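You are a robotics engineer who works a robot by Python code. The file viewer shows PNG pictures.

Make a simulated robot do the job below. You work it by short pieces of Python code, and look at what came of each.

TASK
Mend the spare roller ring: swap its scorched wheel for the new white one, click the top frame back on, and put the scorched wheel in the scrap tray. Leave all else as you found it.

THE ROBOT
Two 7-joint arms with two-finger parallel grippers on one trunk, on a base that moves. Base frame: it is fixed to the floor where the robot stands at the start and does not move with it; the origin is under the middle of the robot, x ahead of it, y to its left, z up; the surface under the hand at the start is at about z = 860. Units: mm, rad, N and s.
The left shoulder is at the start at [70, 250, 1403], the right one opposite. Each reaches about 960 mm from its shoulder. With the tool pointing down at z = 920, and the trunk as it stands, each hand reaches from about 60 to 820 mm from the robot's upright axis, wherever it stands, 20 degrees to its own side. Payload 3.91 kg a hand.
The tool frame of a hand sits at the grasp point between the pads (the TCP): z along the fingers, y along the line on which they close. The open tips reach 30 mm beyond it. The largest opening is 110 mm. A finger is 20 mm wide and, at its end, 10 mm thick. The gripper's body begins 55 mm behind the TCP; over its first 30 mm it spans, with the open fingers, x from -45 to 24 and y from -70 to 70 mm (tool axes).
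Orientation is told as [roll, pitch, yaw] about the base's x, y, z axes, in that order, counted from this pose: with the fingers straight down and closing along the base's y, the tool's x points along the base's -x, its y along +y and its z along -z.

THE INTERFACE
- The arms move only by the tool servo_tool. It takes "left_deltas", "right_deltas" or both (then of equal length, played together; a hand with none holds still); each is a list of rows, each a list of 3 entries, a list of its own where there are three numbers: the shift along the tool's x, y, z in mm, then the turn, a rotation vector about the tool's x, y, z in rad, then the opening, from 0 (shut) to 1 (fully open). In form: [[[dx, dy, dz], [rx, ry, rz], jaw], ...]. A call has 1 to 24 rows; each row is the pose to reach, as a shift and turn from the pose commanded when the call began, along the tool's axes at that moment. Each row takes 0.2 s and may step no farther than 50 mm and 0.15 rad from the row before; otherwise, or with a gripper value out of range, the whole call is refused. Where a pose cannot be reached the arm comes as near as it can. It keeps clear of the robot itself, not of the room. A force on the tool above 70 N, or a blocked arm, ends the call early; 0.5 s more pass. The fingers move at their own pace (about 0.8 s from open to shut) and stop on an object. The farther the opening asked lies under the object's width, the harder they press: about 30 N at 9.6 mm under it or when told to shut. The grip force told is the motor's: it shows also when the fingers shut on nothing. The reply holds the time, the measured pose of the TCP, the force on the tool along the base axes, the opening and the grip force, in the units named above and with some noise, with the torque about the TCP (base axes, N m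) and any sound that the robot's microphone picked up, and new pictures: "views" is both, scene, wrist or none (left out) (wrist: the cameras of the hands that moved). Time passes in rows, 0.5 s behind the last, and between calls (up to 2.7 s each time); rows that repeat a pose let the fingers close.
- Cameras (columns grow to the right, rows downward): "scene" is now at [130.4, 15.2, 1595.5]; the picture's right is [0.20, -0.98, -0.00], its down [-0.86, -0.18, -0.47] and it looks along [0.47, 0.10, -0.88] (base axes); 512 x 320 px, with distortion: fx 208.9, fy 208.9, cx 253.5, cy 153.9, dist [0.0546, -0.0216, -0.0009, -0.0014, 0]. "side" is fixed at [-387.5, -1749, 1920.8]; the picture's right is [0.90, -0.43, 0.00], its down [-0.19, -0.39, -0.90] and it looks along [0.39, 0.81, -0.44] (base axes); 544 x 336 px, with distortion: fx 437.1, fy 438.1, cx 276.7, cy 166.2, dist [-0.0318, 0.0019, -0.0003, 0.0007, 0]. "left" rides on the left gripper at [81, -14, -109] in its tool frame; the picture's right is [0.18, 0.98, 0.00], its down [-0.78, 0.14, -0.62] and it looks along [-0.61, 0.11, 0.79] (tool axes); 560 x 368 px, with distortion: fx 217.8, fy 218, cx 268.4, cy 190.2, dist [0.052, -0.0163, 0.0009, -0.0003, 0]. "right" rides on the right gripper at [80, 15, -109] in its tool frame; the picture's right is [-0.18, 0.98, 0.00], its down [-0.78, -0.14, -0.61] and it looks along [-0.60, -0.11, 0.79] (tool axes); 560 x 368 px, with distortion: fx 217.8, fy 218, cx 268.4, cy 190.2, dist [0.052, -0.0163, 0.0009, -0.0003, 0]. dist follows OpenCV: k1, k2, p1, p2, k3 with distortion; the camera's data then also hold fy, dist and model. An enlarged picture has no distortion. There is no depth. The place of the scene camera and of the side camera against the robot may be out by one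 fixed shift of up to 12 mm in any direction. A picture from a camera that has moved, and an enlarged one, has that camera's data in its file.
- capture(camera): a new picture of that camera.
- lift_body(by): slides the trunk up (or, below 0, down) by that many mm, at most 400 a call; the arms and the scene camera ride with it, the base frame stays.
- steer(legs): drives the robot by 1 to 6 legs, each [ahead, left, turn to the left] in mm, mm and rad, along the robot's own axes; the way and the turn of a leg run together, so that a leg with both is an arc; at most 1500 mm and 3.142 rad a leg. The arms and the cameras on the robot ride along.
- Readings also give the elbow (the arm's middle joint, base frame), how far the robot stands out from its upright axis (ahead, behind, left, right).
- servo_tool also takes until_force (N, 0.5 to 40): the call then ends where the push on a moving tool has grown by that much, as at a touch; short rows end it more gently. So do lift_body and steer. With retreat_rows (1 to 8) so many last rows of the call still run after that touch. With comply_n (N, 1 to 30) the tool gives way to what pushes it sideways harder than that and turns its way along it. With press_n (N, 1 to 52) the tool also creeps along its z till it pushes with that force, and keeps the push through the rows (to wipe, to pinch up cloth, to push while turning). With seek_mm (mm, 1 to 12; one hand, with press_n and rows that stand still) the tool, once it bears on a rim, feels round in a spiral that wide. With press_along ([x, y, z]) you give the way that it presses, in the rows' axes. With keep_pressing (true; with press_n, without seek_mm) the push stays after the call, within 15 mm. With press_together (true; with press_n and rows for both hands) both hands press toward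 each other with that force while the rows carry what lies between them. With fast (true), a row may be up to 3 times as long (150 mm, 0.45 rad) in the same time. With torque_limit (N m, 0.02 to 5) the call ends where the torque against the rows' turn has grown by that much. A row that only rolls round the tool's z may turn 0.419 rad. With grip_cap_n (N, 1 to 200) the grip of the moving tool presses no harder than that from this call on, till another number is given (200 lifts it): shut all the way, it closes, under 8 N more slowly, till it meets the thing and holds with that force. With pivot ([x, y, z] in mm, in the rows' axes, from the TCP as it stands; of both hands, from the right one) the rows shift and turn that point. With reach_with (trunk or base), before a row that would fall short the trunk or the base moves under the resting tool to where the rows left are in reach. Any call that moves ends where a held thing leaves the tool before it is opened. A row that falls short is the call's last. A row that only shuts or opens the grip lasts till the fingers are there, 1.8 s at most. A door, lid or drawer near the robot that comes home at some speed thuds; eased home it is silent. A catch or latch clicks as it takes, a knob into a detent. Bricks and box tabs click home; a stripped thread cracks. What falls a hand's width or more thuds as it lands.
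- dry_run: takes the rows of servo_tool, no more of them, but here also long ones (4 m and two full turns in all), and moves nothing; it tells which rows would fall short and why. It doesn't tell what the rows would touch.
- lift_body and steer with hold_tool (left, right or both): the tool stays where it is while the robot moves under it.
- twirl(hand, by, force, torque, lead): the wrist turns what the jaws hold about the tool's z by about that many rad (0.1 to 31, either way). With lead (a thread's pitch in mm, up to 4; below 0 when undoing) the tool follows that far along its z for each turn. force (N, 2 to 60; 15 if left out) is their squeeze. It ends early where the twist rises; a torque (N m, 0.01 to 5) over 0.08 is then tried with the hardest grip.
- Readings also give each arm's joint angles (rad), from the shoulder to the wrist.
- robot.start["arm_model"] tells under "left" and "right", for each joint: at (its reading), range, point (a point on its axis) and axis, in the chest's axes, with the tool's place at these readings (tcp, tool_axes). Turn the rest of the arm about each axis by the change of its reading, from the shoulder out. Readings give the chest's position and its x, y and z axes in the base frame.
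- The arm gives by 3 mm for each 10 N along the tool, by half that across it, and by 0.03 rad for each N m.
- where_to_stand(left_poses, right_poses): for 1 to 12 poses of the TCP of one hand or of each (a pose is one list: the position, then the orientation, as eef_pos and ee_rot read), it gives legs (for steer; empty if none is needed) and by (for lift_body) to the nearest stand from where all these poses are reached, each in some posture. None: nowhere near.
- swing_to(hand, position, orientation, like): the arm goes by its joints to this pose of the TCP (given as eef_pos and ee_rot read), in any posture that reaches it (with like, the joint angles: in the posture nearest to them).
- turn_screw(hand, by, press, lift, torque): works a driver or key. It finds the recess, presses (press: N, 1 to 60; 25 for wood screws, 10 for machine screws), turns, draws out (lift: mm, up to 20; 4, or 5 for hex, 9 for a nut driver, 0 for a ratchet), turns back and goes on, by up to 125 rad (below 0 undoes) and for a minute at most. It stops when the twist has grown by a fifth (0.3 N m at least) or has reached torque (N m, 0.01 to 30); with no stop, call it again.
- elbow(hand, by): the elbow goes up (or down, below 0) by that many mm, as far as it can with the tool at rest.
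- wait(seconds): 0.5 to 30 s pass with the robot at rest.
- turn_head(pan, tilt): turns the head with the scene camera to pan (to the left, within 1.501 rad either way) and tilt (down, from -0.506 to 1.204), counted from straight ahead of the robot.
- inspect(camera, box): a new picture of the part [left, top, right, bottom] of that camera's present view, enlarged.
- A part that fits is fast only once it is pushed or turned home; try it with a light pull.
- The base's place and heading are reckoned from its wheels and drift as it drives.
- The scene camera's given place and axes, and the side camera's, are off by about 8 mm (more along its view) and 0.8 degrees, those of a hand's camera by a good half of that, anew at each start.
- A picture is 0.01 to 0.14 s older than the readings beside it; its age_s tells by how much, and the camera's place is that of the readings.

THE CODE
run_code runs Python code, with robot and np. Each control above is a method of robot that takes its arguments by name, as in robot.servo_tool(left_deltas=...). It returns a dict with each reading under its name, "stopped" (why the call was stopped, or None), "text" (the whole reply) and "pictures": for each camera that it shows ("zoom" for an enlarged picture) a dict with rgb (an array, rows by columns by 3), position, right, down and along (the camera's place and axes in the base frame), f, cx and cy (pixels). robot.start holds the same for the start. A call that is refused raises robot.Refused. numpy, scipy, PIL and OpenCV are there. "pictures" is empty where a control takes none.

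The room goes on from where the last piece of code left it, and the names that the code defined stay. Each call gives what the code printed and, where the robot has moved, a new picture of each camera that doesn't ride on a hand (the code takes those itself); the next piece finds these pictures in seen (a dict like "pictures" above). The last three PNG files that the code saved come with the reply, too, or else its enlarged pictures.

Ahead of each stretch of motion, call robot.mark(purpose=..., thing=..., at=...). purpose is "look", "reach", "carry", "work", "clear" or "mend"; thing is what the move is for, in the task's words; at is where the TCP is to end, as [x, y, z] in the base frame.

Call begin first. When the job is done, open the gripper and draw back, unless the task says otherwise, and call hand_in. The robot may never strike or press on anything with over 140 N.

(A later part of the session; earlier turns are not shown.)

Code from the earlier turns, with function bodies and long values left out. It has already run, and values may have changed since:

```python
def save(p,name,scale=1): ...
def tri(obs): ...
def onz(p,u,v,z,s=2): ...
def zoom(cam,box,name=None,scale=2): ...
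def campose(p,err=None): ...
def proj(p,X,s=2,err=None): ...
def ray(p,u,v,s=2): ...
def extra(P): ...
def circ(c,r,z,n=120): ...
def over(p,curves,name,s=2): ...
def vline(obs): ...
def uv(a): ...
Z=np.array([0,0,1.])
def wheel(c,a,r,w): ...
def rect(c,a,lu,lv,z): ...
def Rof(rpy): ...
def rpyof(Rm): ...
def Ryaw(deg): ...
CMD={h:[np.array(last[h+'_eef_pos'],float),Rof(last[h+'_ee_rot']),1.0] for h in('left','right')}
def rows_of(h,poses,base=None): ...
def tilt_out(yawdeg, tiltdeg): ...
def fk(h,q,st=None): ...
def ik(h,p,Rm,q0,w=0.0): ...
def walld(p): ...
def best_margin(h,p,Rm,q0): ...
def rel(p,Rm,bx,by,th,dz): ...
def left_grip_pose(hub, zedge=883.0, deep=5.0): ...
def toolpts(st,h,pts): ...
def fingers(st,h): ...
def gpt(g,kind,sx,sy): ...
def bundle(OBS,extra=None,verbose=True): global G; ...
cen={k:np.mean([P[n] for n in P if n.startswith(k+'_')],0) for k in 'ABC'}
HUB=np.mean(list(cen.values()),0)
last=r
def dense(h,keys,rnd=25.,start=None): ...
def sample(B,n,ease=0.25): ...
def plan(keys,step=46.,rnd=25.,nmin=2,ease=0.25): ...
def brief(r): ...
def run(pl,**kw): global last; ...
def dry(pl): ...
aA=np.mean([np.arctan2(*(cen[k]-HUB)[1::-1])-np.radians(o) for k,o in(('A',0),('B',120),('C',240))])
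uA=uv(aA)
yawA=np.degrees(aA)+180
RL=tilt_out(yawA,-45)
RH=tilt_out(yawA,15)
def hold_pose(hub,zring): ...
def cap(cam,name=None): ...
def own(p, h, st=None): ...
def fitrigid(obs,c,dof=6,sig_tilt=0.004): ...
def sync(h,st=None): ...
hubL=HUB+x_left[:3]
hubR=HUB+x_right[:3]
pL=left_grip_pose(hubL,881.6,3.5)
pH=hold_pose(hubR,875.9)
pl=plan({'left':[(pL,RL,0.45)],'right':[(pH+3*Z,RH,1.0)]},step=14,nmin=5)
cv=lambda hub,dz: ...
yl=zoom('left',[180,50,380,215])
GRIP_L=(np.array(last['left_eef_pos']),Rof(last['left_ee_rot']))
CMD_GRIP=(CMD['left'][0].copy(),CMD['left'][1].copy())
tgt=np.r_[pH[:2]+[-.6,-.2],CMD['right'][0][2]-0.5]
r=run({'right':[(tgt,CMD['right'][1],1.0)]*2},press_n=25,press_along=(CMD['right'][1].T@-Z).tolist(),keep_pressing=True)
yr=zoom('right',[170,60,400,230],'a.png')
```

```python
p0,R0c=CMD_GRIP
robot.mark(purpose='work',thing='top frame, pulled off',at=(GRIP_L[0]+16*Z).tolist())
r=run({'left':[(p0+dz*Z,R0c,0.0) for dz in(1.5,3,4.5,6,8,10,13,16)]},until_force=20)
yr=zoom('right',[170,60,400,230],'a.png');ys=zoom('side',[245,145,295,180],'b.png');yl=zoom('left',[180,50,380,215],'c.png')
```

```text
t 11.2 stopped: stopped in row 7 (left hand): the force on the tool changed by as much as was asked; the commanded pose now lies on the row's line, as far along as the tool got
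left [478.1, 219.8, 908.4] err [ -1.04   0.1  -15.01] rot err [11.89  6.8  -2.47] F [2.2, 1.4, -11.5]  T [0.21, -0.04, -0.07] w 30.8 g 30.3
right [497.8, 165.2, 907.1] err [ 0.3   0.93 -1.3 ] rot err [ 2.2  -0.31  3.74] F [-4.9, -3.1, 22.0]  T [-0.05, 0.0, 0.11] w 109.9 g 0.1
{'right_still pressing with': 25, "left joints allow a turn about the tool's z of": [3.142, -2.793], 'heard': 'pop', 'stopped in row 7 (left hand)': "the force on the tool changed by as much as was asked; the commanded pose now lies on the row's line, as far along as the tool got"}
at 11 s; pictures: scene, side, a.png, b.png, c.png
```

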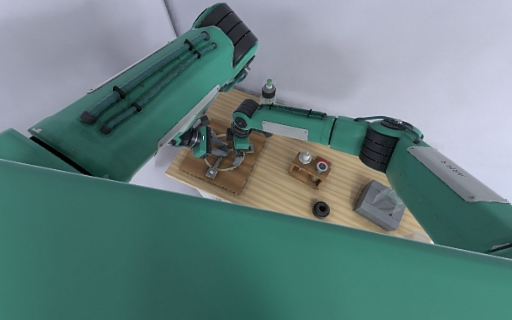

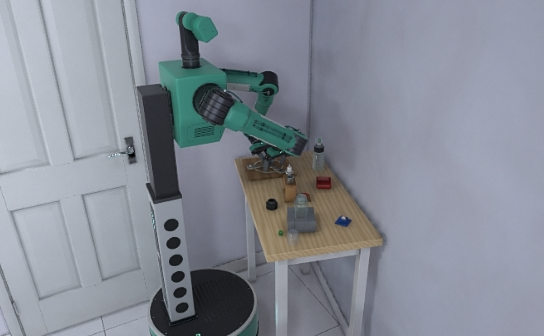

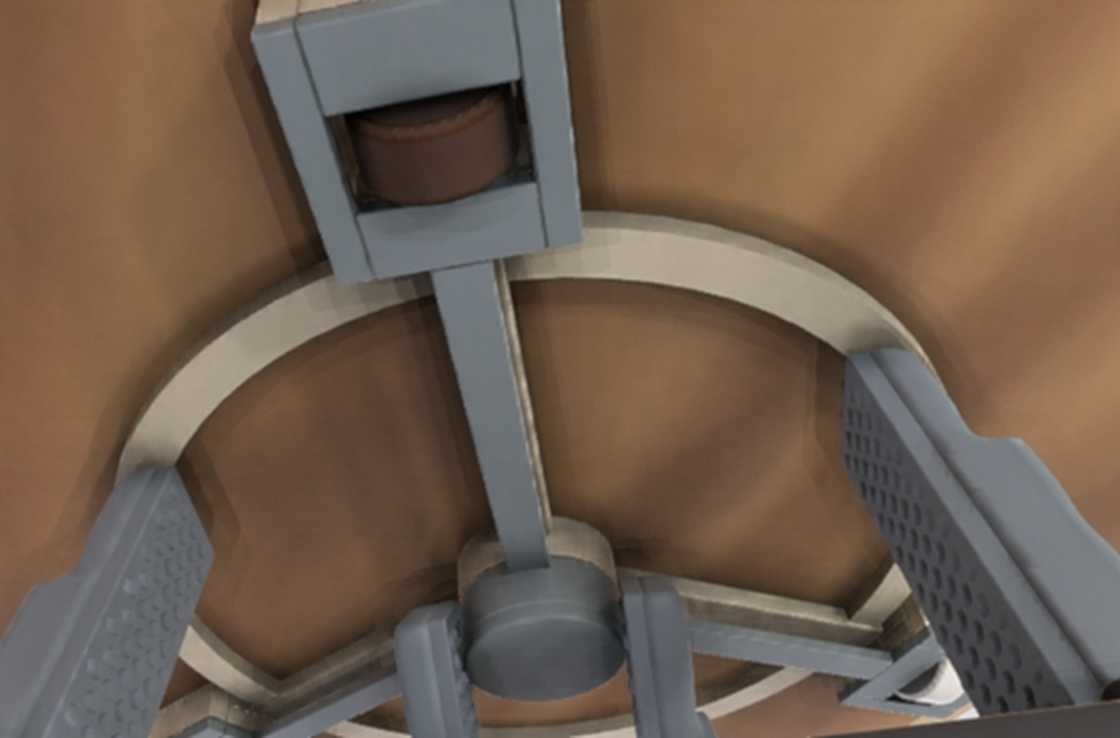

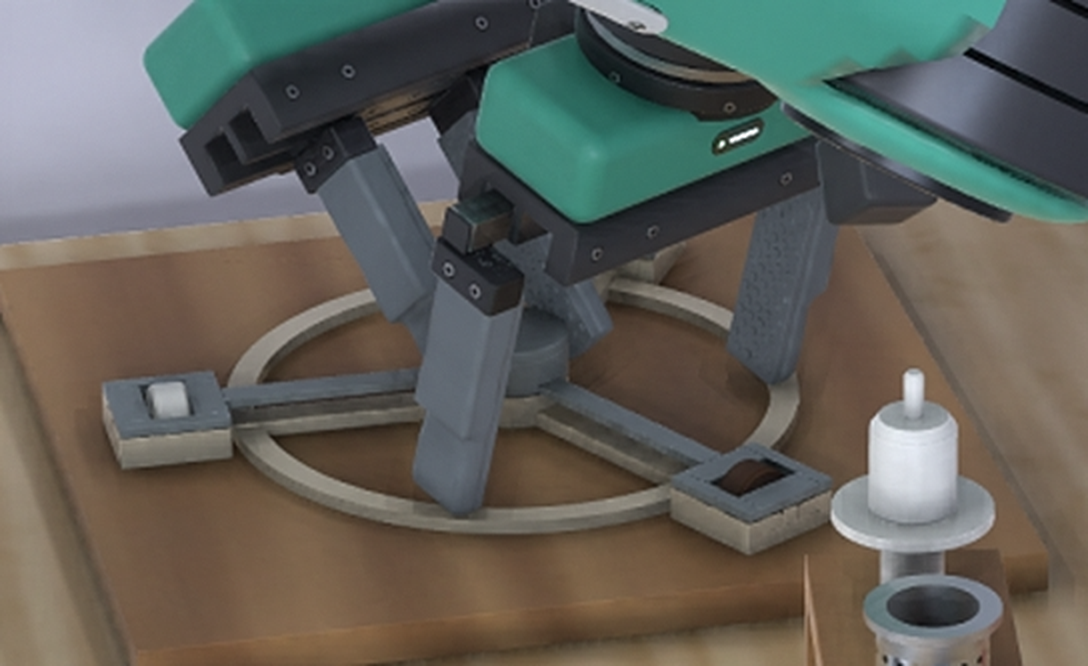

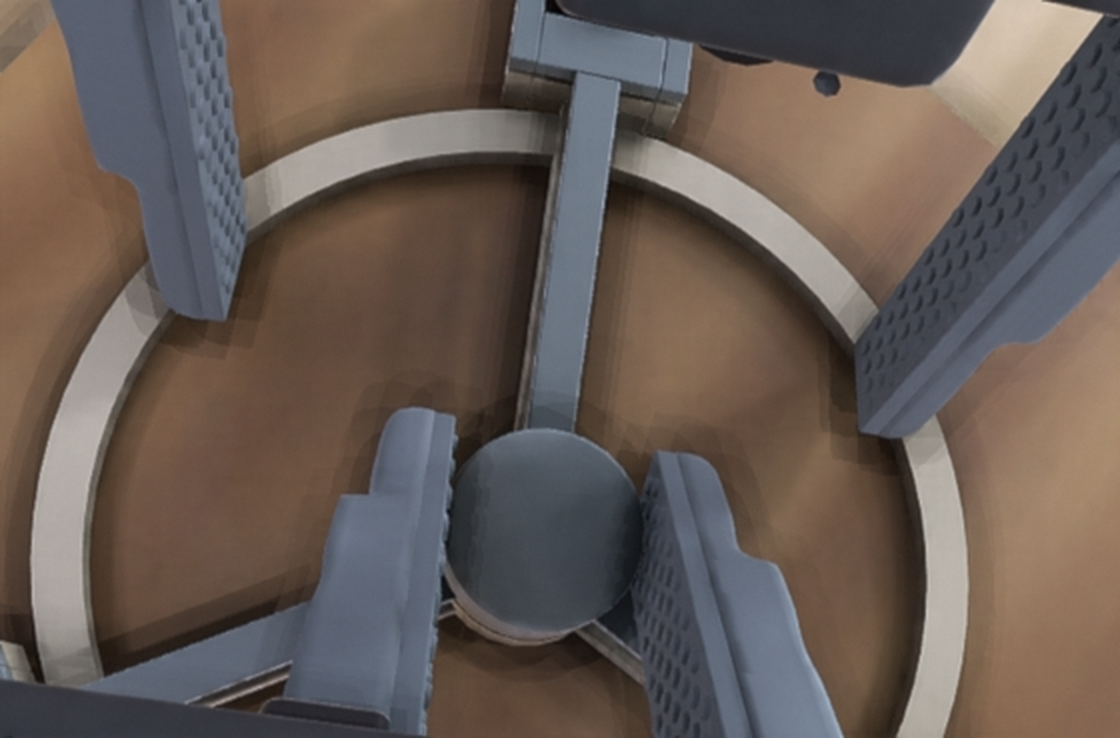

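```python
y1=zoom('right',[250,165,325,220],'a.png');y2=zoom('left',[245,150,310,200],'b.png');y3=zoom('side',[256,158,278,174],'c.png')
print(r['text'])
```

```text
clock: 11.2
left_eef_pos: [478.1, 219.8, 908.4]
left_ee_rot: [0.004, 0.772, 1.881]
left_ft_force: [2.2, 1.4, -11.5]
left_ft_torque: [0.21, -0.04, -0.07]
left_width: 30.8
left_gripper_force: 30.3
left_joint angles: [1.475, -0.316, 2.552, 1.759, -1.019, -1.391, 0.093]
left_elbow: [451.4, 140.2, 1349.3]
right_eef_pos: [497.8, 165.2, 907.1]
right_ee_rot: [0.0, -0.269, 1.884]
right_ft_force: [-4.9, -3.1, 22.0]
right_still pressing with: 25
right_ft_torque: [-0.05, 0.0, 0.11]
right_width: 109.9
right_gripper_force: 0.1
right_joint angles: [1.007, -0.009, -1.651, 1.232, 1.204, -1.105, -0.609]
right_elbow: [409.8, -225.2, 1190.7]
left joints allow a turn about the tool's z of: [3.142, -2.793]
trunk travel left (down, up): [-840.0, 100.0]
robot x, y, heading: [3.0, 0.3, 0.004]
stands out: [573.0, 290.0, 409.0, 310.0]
chest position: [4.5, 0.4, 1404.9]
chest axes: [[1.0, 0.0, -0.0031], [0.0, 1.0, -0.0002], [0.0031, 0.0002, 1.0]]
head pan, tilt: [0.202, 1.072]
heard: pop
stopped in row 7 (left hand): the force on the tool changed by as much as was asked; the commanded pose now lies on the row's line, as far along as the tool got
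at 11 s; pictures: a.png, b.png, c.png
```

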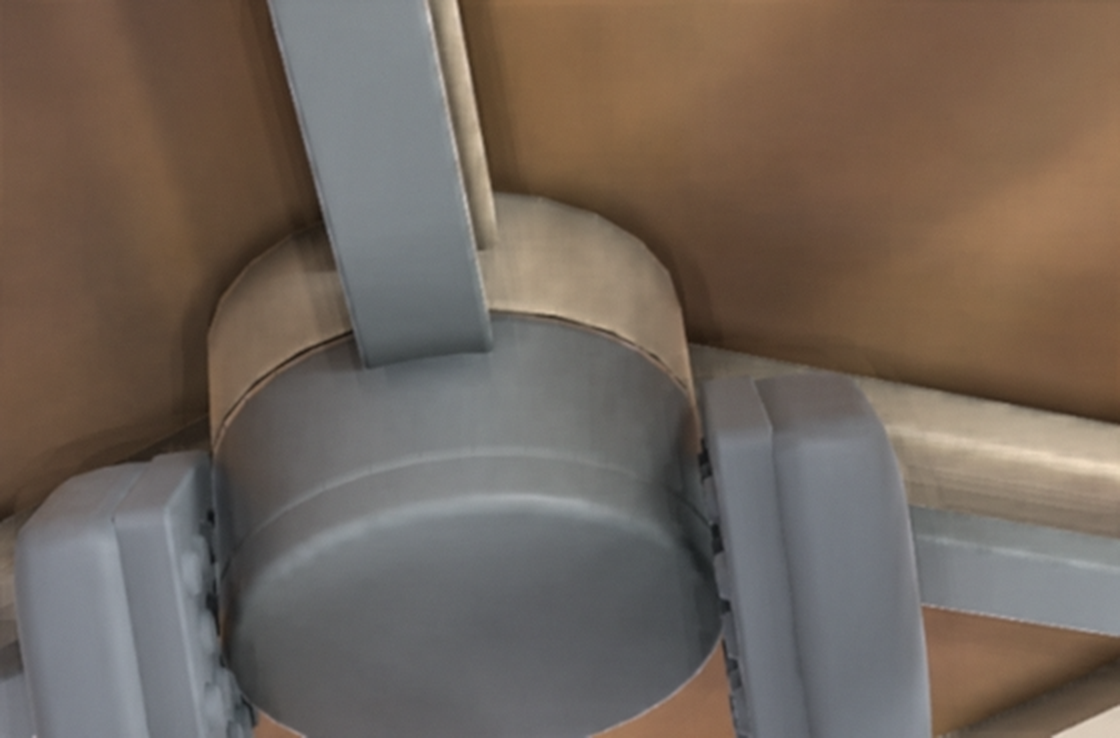

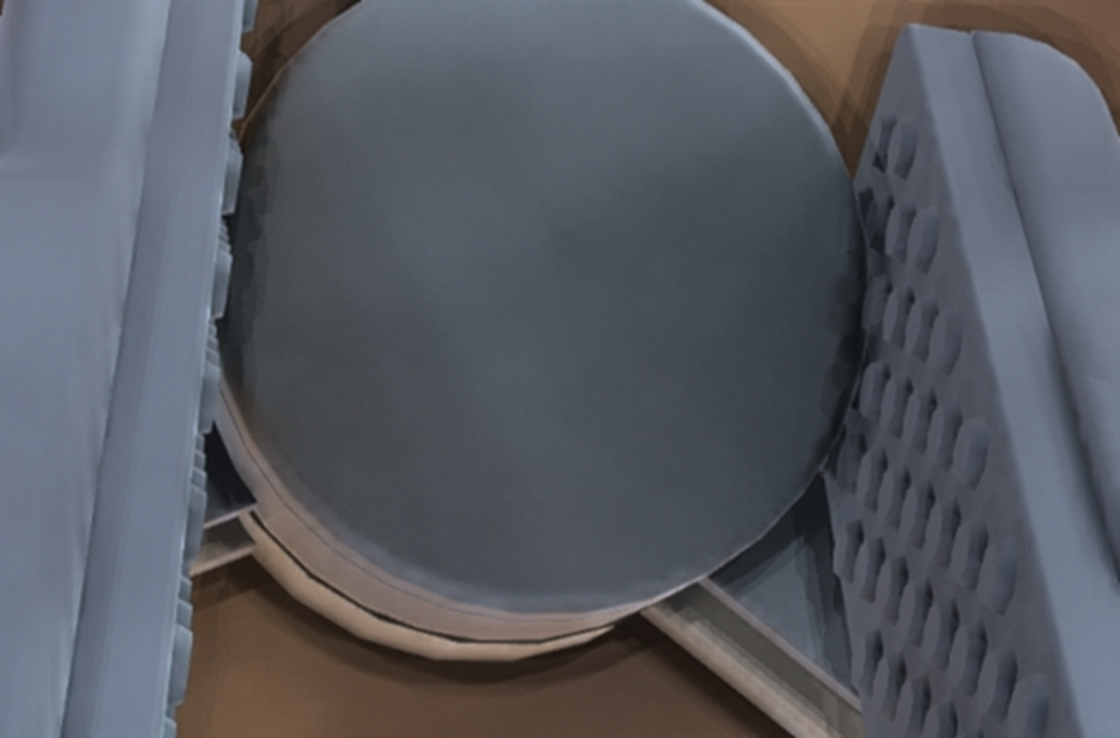

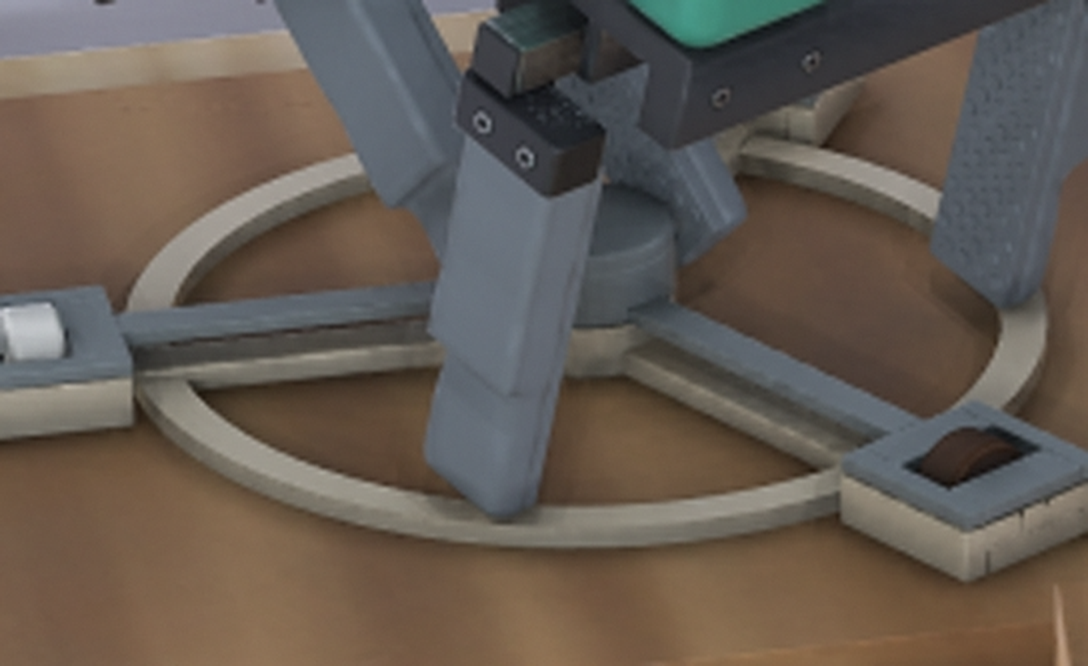

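```python
CMD['left'][0]=p0+3.2*Z;CMD['left'][1]=R0c.copy()
robot.mark(purpose='work',thing='top frame, pulled off',at=(GRIP_L[0]+6*Z).tolist())
r=run({'left':[(p0+dz*Z,R0c,0.0) for dz in(3.6,4.4,5.2,6)]},grip_cap_n=6)
y1=zoom('right',[250,165,325,220],'a.png');yl=zoom('left',[180,50,380,215],'b.png');ys=zoom('side',[245,145,295,180],'c.png')
```

```text
t 12.2 stopped: None
left [478.8, 219.6, 913.9] err [-0.34 -0.1   0.49] rot err [5.88 2.63 0.64] F [2.6, 2.4, -0.8]  T [0.08, -0.01, 0.03] w 30.8 g 7.6
right [497.8, 165.2, 907.1] err [ 0.3   0.93 -1.3 ] rot err [ 2.2  -0.31  3.74] F [-3.9, -2.4, 24.5]  T [-0.13, 0.07, 0.08] w 109.9 g 0.0
{'right_still pressing with': 25, "left joints allow a turn about the tool's z of": [3.142, -2.793]}
at 12 s; pictures: scene, side, a.png, b.png, c.png
```

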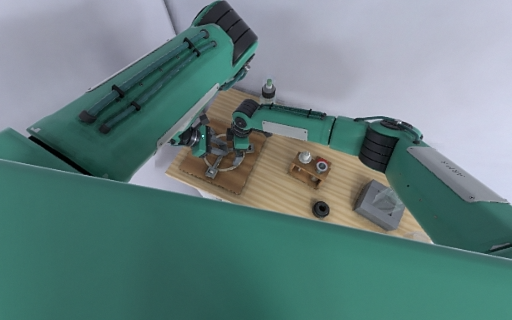

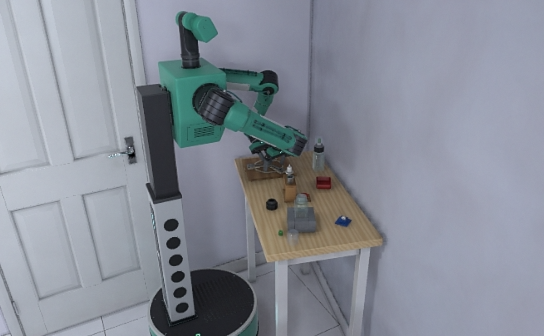

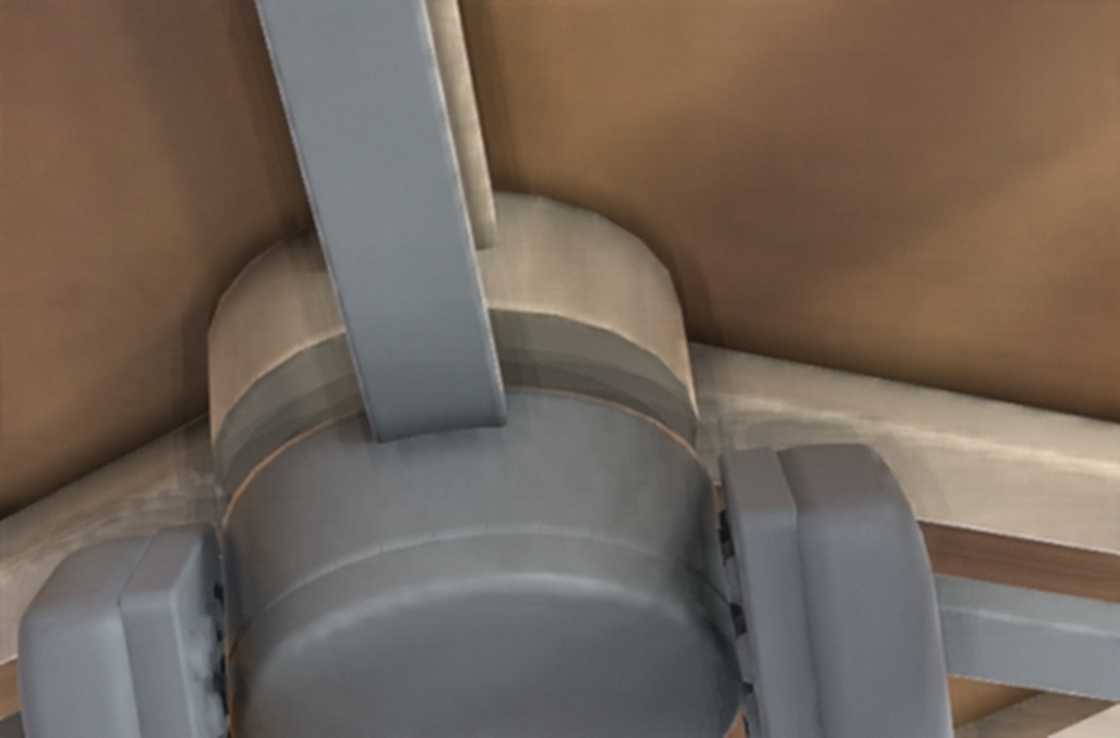

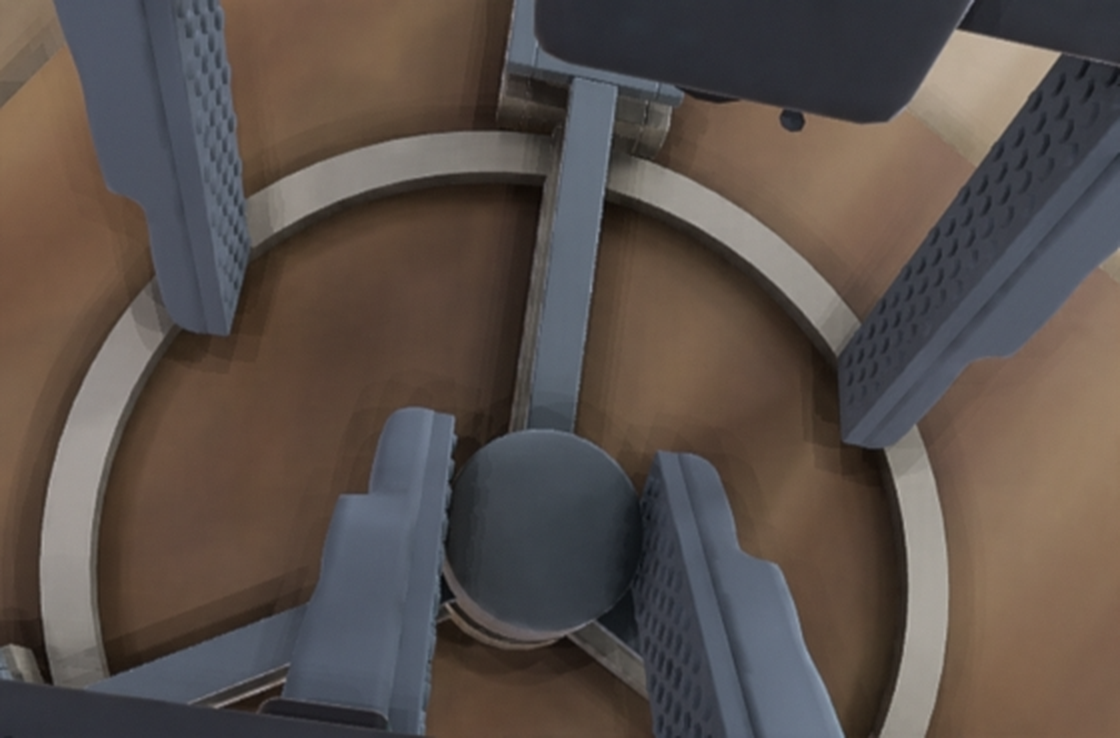

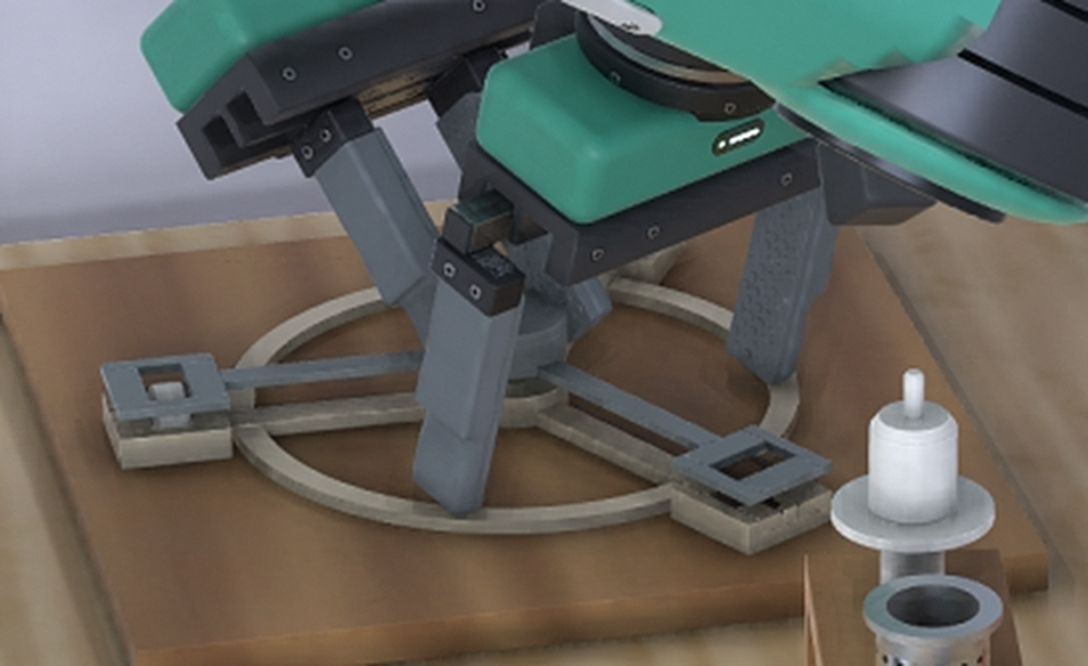

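```python
robot.mark(purpose='carry',thing='top frame, lifted off',at=(GRIP_L[0]+28*Z).tolist())
off=np.array([.4,.4,0])
r=run({'left':[(p0+off+dz*Z,R0c,0.0) for dz in(8,12,18,24,28)]},grip_cap_n=200)
yr=zoom('right',[170,40,400,230],'a.png');yl=zoom('left',[150,50,400,215],'b.png');ys=zoom('side',[245,145,295,180],'c.png');ST2=last
```

```text
t 14.2 stopped: None
left [480.9, 219.0, 935.1] err [ 1.36 -1.1  -0.31] rot err [5.88 2.63 0.64] F [-0.5, -0.2, 0.0]  T [0.0, 0.0, 0.0] w 30.6 g 28.4
right [497.8, 165.2, 907.1] err [ 0.3   0.93 -1.3 ] rot err [4.1  0.31 3.73] F [-2.7, -3.1, 24.9]  T [-0.12, 0.12, 0.09] w 109.9 g 0.1
{'right_still pressing with': 25, "left joints allow a turn about the tool's z of": [3.142, -2.793]}
at 14 s; pictures: scene, side, a.png, b.png, c.png
```

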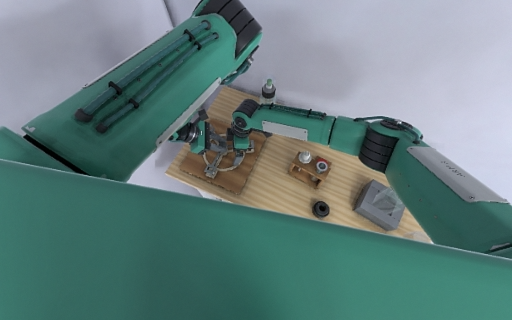

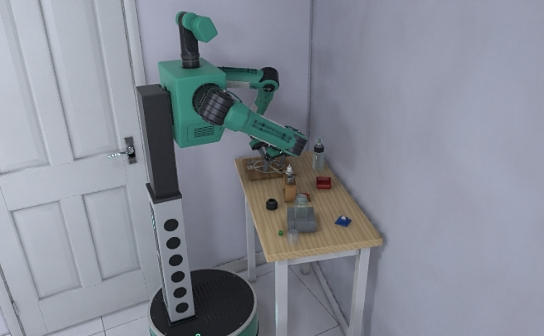

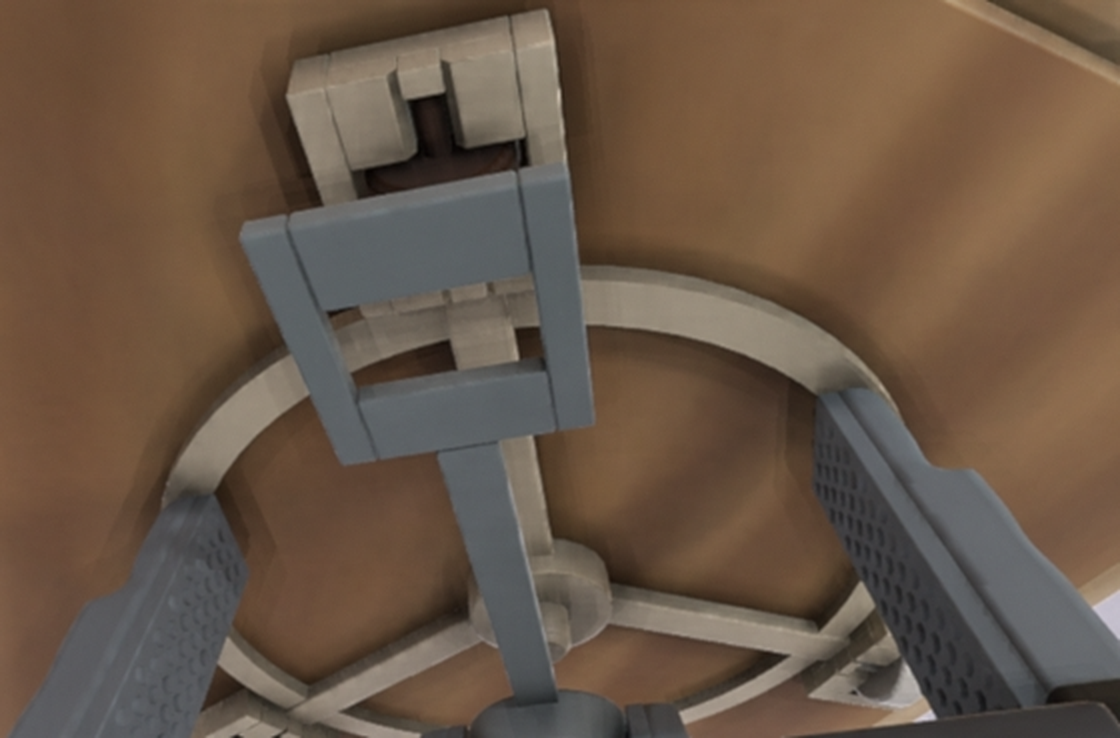

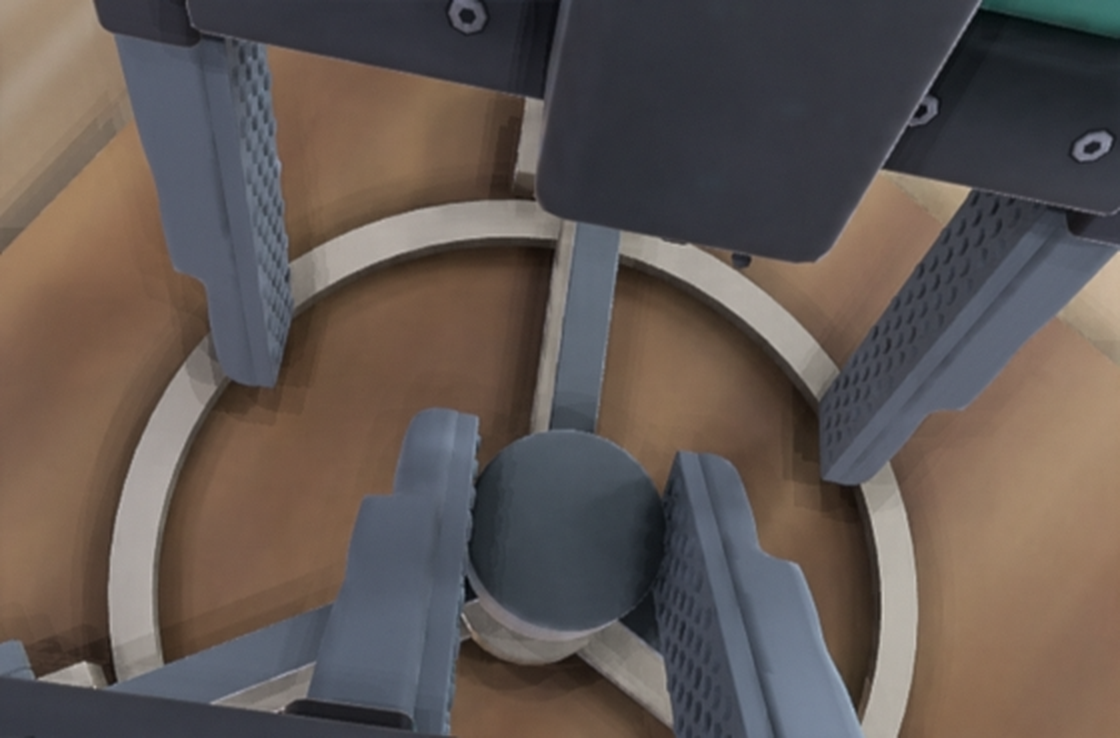

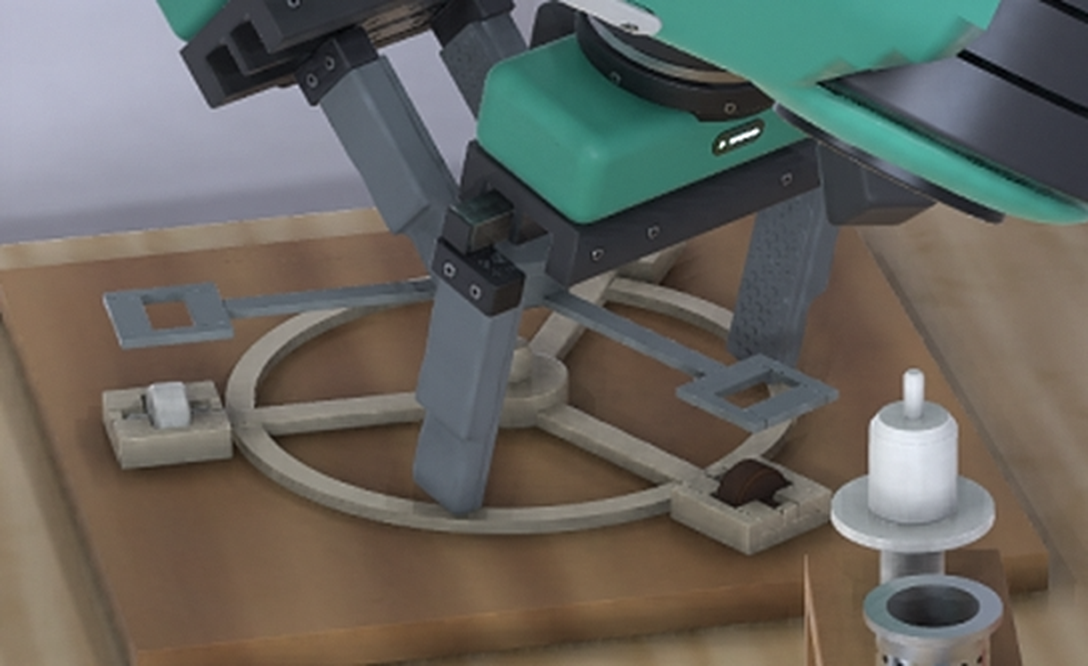

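```python
y1=zoom('right',[250,150,325,215],'a.png')
CMD['right'][0]=np.array(last['right_eef_pos'])-7*Z;CMD['right'][1]=Rof(last['right_ee_rot'])
yawW=yawA-90;RW=Ryaw(yawW)
cAr=cen['A']+x_right[:3]+[-.8,-.2,0]
pr=np.array(last['right_eef_pos'])
preW=np.r_[cAr[:2],938]
Lk=[(p0+off+36*Z-100*uA,R0c,0.0)]
Rk=[(pr+35*Z+10*uA,CMD['right'][1],1.0),(np.r_[cAr[:2],952]-12*uA,tilt_out(yawA-40,6),0.7),(preW,RW,0.24)]
# the left hand finishes its move early
pr_=plan({'right':Rk},step=44)['right'];n=len(pr_)
pl_=sample(dense('left',Lk),8)[0];pl_=pl_+[pl_[-1]]*(n-8)
def framepts(pose):
    sh=pose[0]-p0;out=[]
    for k in range(3):
        a=aA+k*2*np.pi/3
        out+= [np.r_[hubL[:2],882]+sh+s*uv(a)+t*uv(a+np.pi/2) for s in np.arange(0,117,4) for t in ((-4,4) if s<84 else (-16,0,16))]
    return np.array(out)
def handpts(pose,w=None):
    p,Rm,j=pose;w=j*55
    f=[[x,sg*(w+t),z] for x in(-10,0,10) for sg in(-1,1) for z in range(-55,31,5) for t in(0,10 if z>10 else 16)]
    b=[[x,y,z] for x in(-45,-10,24) for y in range(-70,71,10) for z in(-55,-85,-110)]
    c=[[81+x,y,-109+z] for x in(-20,20) for y in(-35,0,35) for z in(-20,20)]
    return np.array(f+b+c,float)@Rm.T+p
from scipy.spatial.distance import cdist
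for a,b in zip(pl_,pr_): print(b[0],'%.0f'%np.degrees(rpyof(b[1])[2]),'frame %.0f hand %.0f tipz %.0f'%(cdist(framepts(a),handpts(b)).min(),cdist(handpts((a[0],a[1],.28)),handpts(b)).min(),handpts(b)[:,2].min()))
dry({'left':pl_,'right':pr_})
```

```text
[498.53 162.93 910.13] 108 frame 43 hand 41 tipz 879
[500.07 158.09 930.32] 108 frame 39 hand 51 tipz 899
[502.01 151.65 943.44] 102 frame 36 hand 62 tipz 911
[503.54 146.37 945.18] 95 frame 30 hand 76 tipz 913
[505.11 140.92 946.99] 88 frame 24 hand 90 tipz 915
[506.69 135.46 948.8 ] 81 frame 20 hand 105 tipz 917
[508.27 130.   950.6 ] 73 frame 28 hand 117 tipz 919
[509.55 125.6  951.31] 66 frame 32 hand 120 tipz 920
[510.16 123.69 949.42] 59 frame 32 hand 119 tipz 918
[510.7  121.98 947.33] 51 frame 35 hand 118 tipz 916
[511.25 120.27 945.23] 44 frame 40 hand 119 tipz 914
[511.8  118.55 943.14] 36 frame 42 hand 122 tipz 912
[512.33 116.9  941.11] 29 frame 47 hand 124 tipz 911
[512.74 115.63 939.55] 23 frame 51 hand 127 tipz 909
[513.01 114.78 938.51] 20 frame 54 hand 129 tipz 908
[513.14 114.36 938.  ] 18 frame 55 hand 129 tipz 908
every row is in reach
at 14 s; pictures: scene, side, a.png
```

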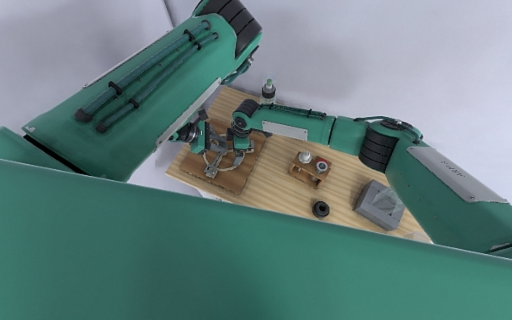

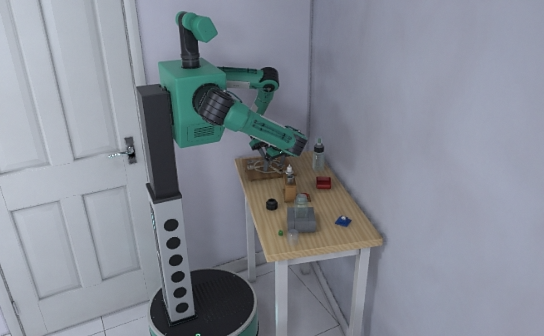

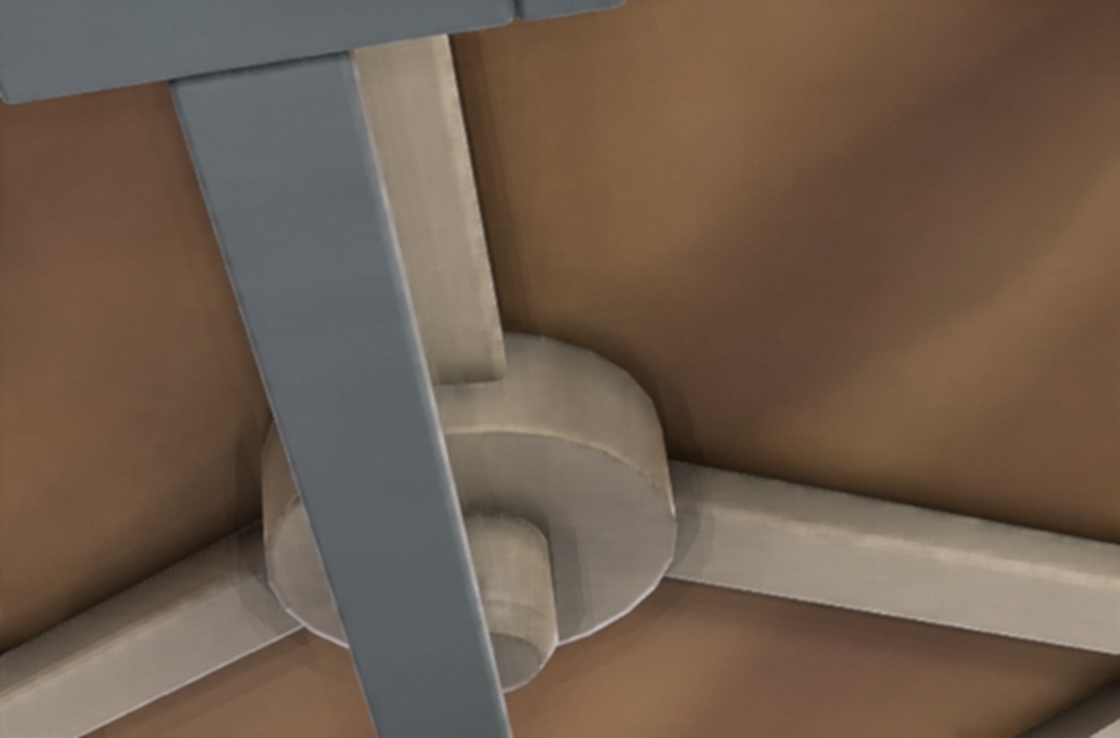

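```python
robot.mark(purpose='reach',thing='scorched wheel (left hand holds the top frame aside)',at=preW.tolist())
r=run({'left':pl_,'right':pr_});ST3=last
R2=cap('right','a.png');yr=zoom('right',[220,90,340,230],'b.png');ys=zoom('side',[245,140,300,180],'c.png')
```

```text
t 19.2 stopped: None
left [453.6, 306.0, 942.2] err [ 4.55 -9.34 -1.21] rot err [ 0.05  4.47 -9.9 ] F [-0.6, -0.1, -0.1]  T [0.05, -0.02, 0.02] w 30.6 g 28.7
right [513.9, 113.7, 933.8] err [ 0.76 -0.66 -4.2 ] rot err [ 2.11 -6.67 -5.86] F [0.4, -0.1, -0.3]  T [-0.01, 0.04, 0.0] w 26.2 g 0.1
{"left joints allow a turn about the tool's z of": [2.793, -2.967], "right joints allow a turn about the tool's z of": [2.269, -4.189], 'the left wrist leant on something, up to 47 N': '', 'hardest press of base, trunk or arm so far': '47 N'}
at 19 s; hardest press of base, trunk or arm so far: 47 N; pictures: scene, side, a.png, b.png, c.png
```

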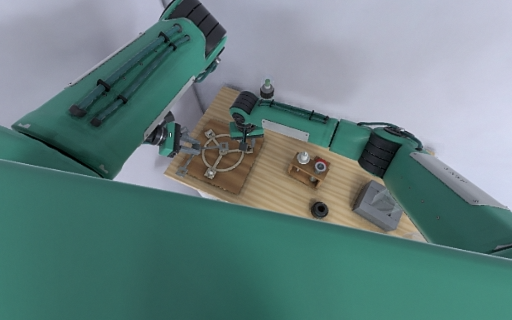

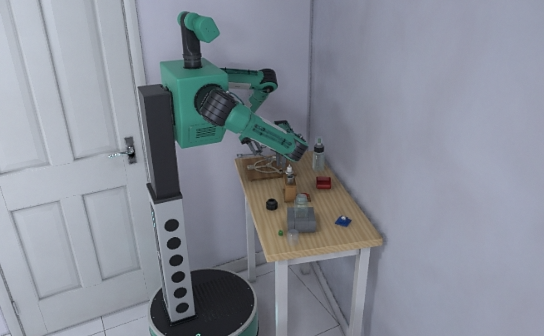

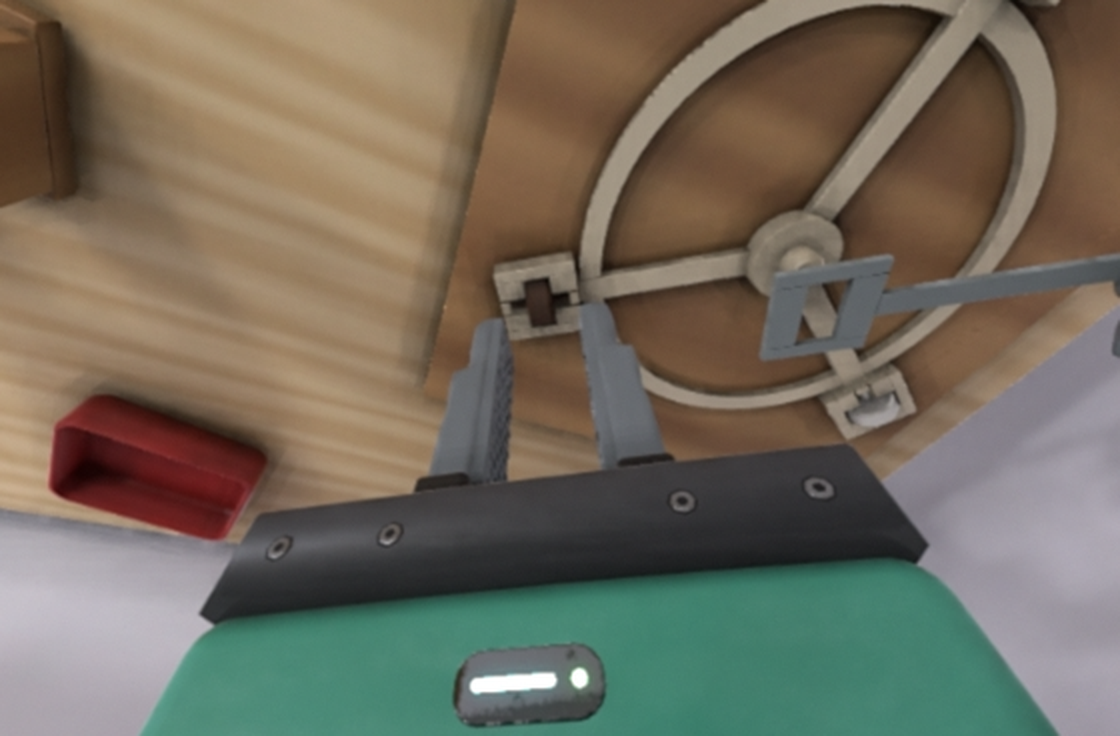

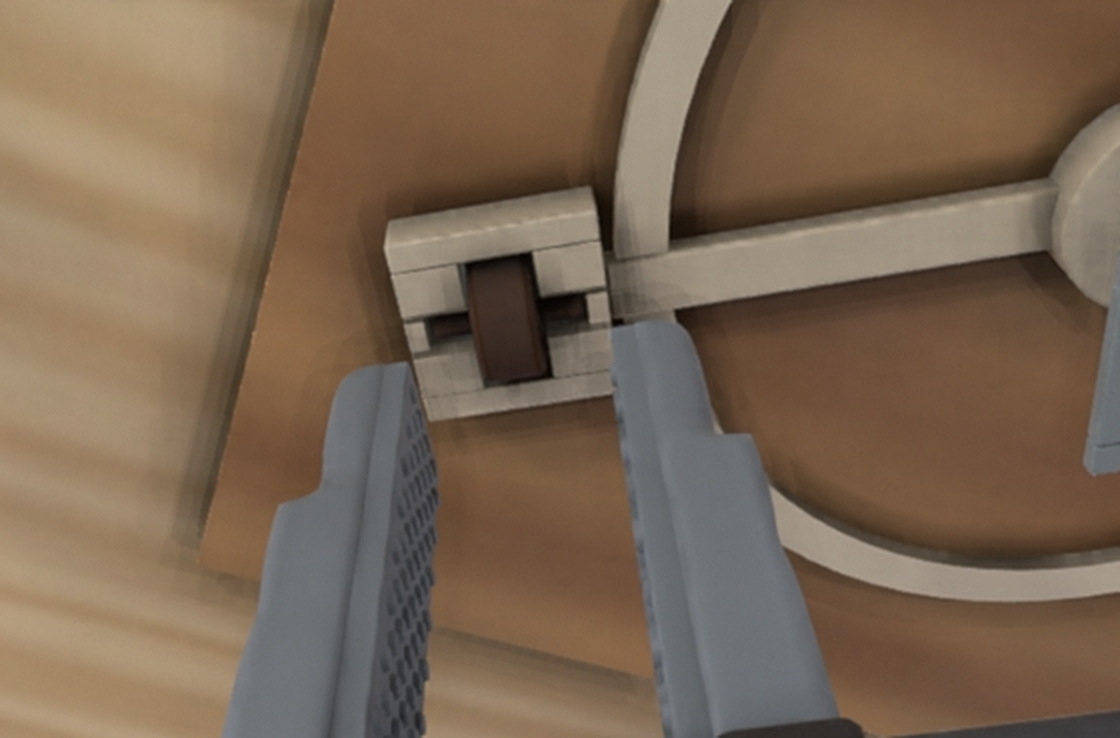

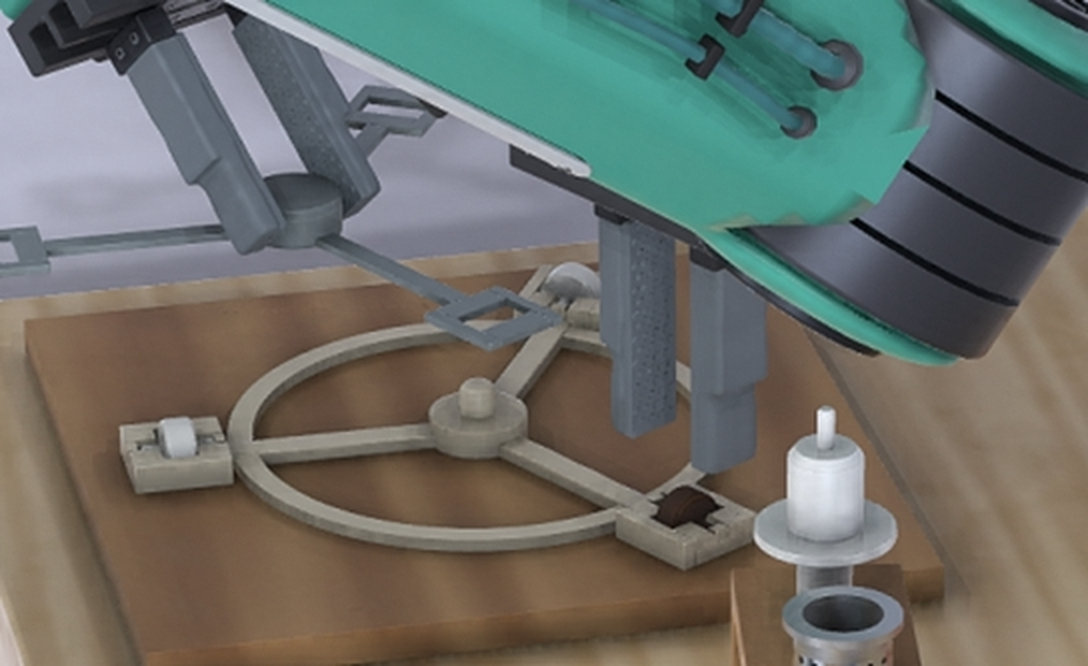

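```python
print(r['text'])
print('wrist',fk('left',last['left_joint angles'])[2][5],walld(fk('left',last['left_joint angles'])[2][5]))
tgtL=p0+off+36*Z-65*uA
robot.mark(purpose='mend',thing='top frame, drawn back from the wall',at=tgtL.tolist())
r=run({'left':sample(dense('left',[(tgtL,R0c,0.0)]),3)[0]});print(r['text'])
Lw=cap('left','a.png');yc=zoom('scene',[110,70,270,190],'b.png')
```

```text
clock: 19.2
left_eef_pos: [453.6, 306.0, 942.2]
left_ee_rot: [0.006, 0.784, 1.875]
left_ft_force: [-0.6, -0.1, -0.1]
left_ft_torque: [0.05, -0.02, 0.02]
left_width: 30.6
left_gripper_force: 28.7
left_joint angles: [1.473, -0.164, 2.44, 1.81, -1.157, -1.548, 0.0]
left_elbow: [464.5, 199.0, 1350.6]
right_eef_pos: [513.9, 113.7, 933.8]
right_ee_rot: [0.0, -0.007, 0.304]
right_ft_force: [0.4, -0.1, -0.3]
right_ft_torque: [-0.01, 0.04, 0.0]
right_width: 26.2
right_gripper_force: 0.1
right_joint angles: [0.958, 0.003, -1.51, 1.311, 0.951, -1.468, 1.018]
right_elbow: [399.7, -232.7, 1174.9]
left joints allow a turn about the tool's z of: [2.793, -2.967]
right joints allow a turn about the tool's z of: [2.269, -4.189]
the left wrist leant on something, up to 47 N
trunk travel left (down, up): [-840.0, 100.0]
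robot x, y, heading: [3.0, 0.2, 0.004]
stands out: [560.0, 290.0, 498.0, 318.0]
chest position: [7.2, -7.1, 1405.2]
chest axes: [[1.0, -0.0003, -0.0058], [0.0003, 1.0, 0.0058], [0.0058, -0.0058, 1.0]]
head pan, tilt: [0.202, 1.072]
hardest press of base, trunk or arm so far: 47 N
wrist [ 408.68  435.17 1079.3 ] 162.12803982773275
t 20.8 stopped: None
left [462.9, 281.8, 942.9] err [ 3.18 -0.21 -0.51] rot err [ 7.13  5.27 -1.48] F [0.0, 0.1, 0.5]  T [-0.03, -0.01, 0.01] w 30.6 g 28.2
right [512.3, 119.0, 933.6] err [-0.84  4.64 -4.4 ] rot err [-1.04 -6.63 -4.87] F [0.1, 0.1, -0.3]  T [-0.01, 0.04, 0.0] w 26.2 g 0.1
{"left joints allow a turn about the tool's z of": [3.142, -2.967], 'the left wrist leant on something, up to 46 N': '', 'hardest press of base, trunk or arm so far': '47 N'}
clock: 20.8
left_eef_pos: [462.9, 281.8, 942.9]
left_ee_rot: [0.004, 0.777, 1.882]
left_ft_force: [0.0, 0.1, 0.5]
left_ft_torque: [-0.03, -0.01, 0.01]
left_width: 30.6
left_gripper_force: 28.2
left_joint angles: [1.497, -0.229, 2.468, 1.831, -1.112, -1.51, 0.033]
left_elbow: [460.5, 171.8, 1363.0]
right_eef_pos: [512.3, 119.0, 933.6]
right_ee_rot: [-0.003, -0.006, 0.305]
right_ft_force: [0.1, 0.1, -0.3]
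right_ft_torque: [-0.01, 0.04, 0.0]
right_width: 26.2
right_gripper_force: 0.1
right_joint angles: [0.958, 0.009, -1.508, 1.311, 0.953, -1.466, 1.014]
right_elbow: [397.9, -233.7, 1175.0]
left joints allow a turn about the tool's z of: [3.142, -2.967]
the left wrist leant on something, up to 46 N
trunk travel left (down, up): [-840.0, 100.0]
robot x, y, heading: [3.0, 0.3, 0.004]
stands out: [560.0, 290.0, 473.0, 310.0]
chest position: [6.5, 1.2, 1405.3]
chest axes: [[1.0, -0.0001, -0.0041], [0.0001, 1.0, -0.0006], [0.0041, 0.0006, 1.0]]
head pan, tilt: [0.202, 1.072]
hardest press of base, trunk or arm so far: 47 N
at 21 s; hardest press of base, trunk or arm so far: 47 N; pictures: scene, side, a.png, b.png
```

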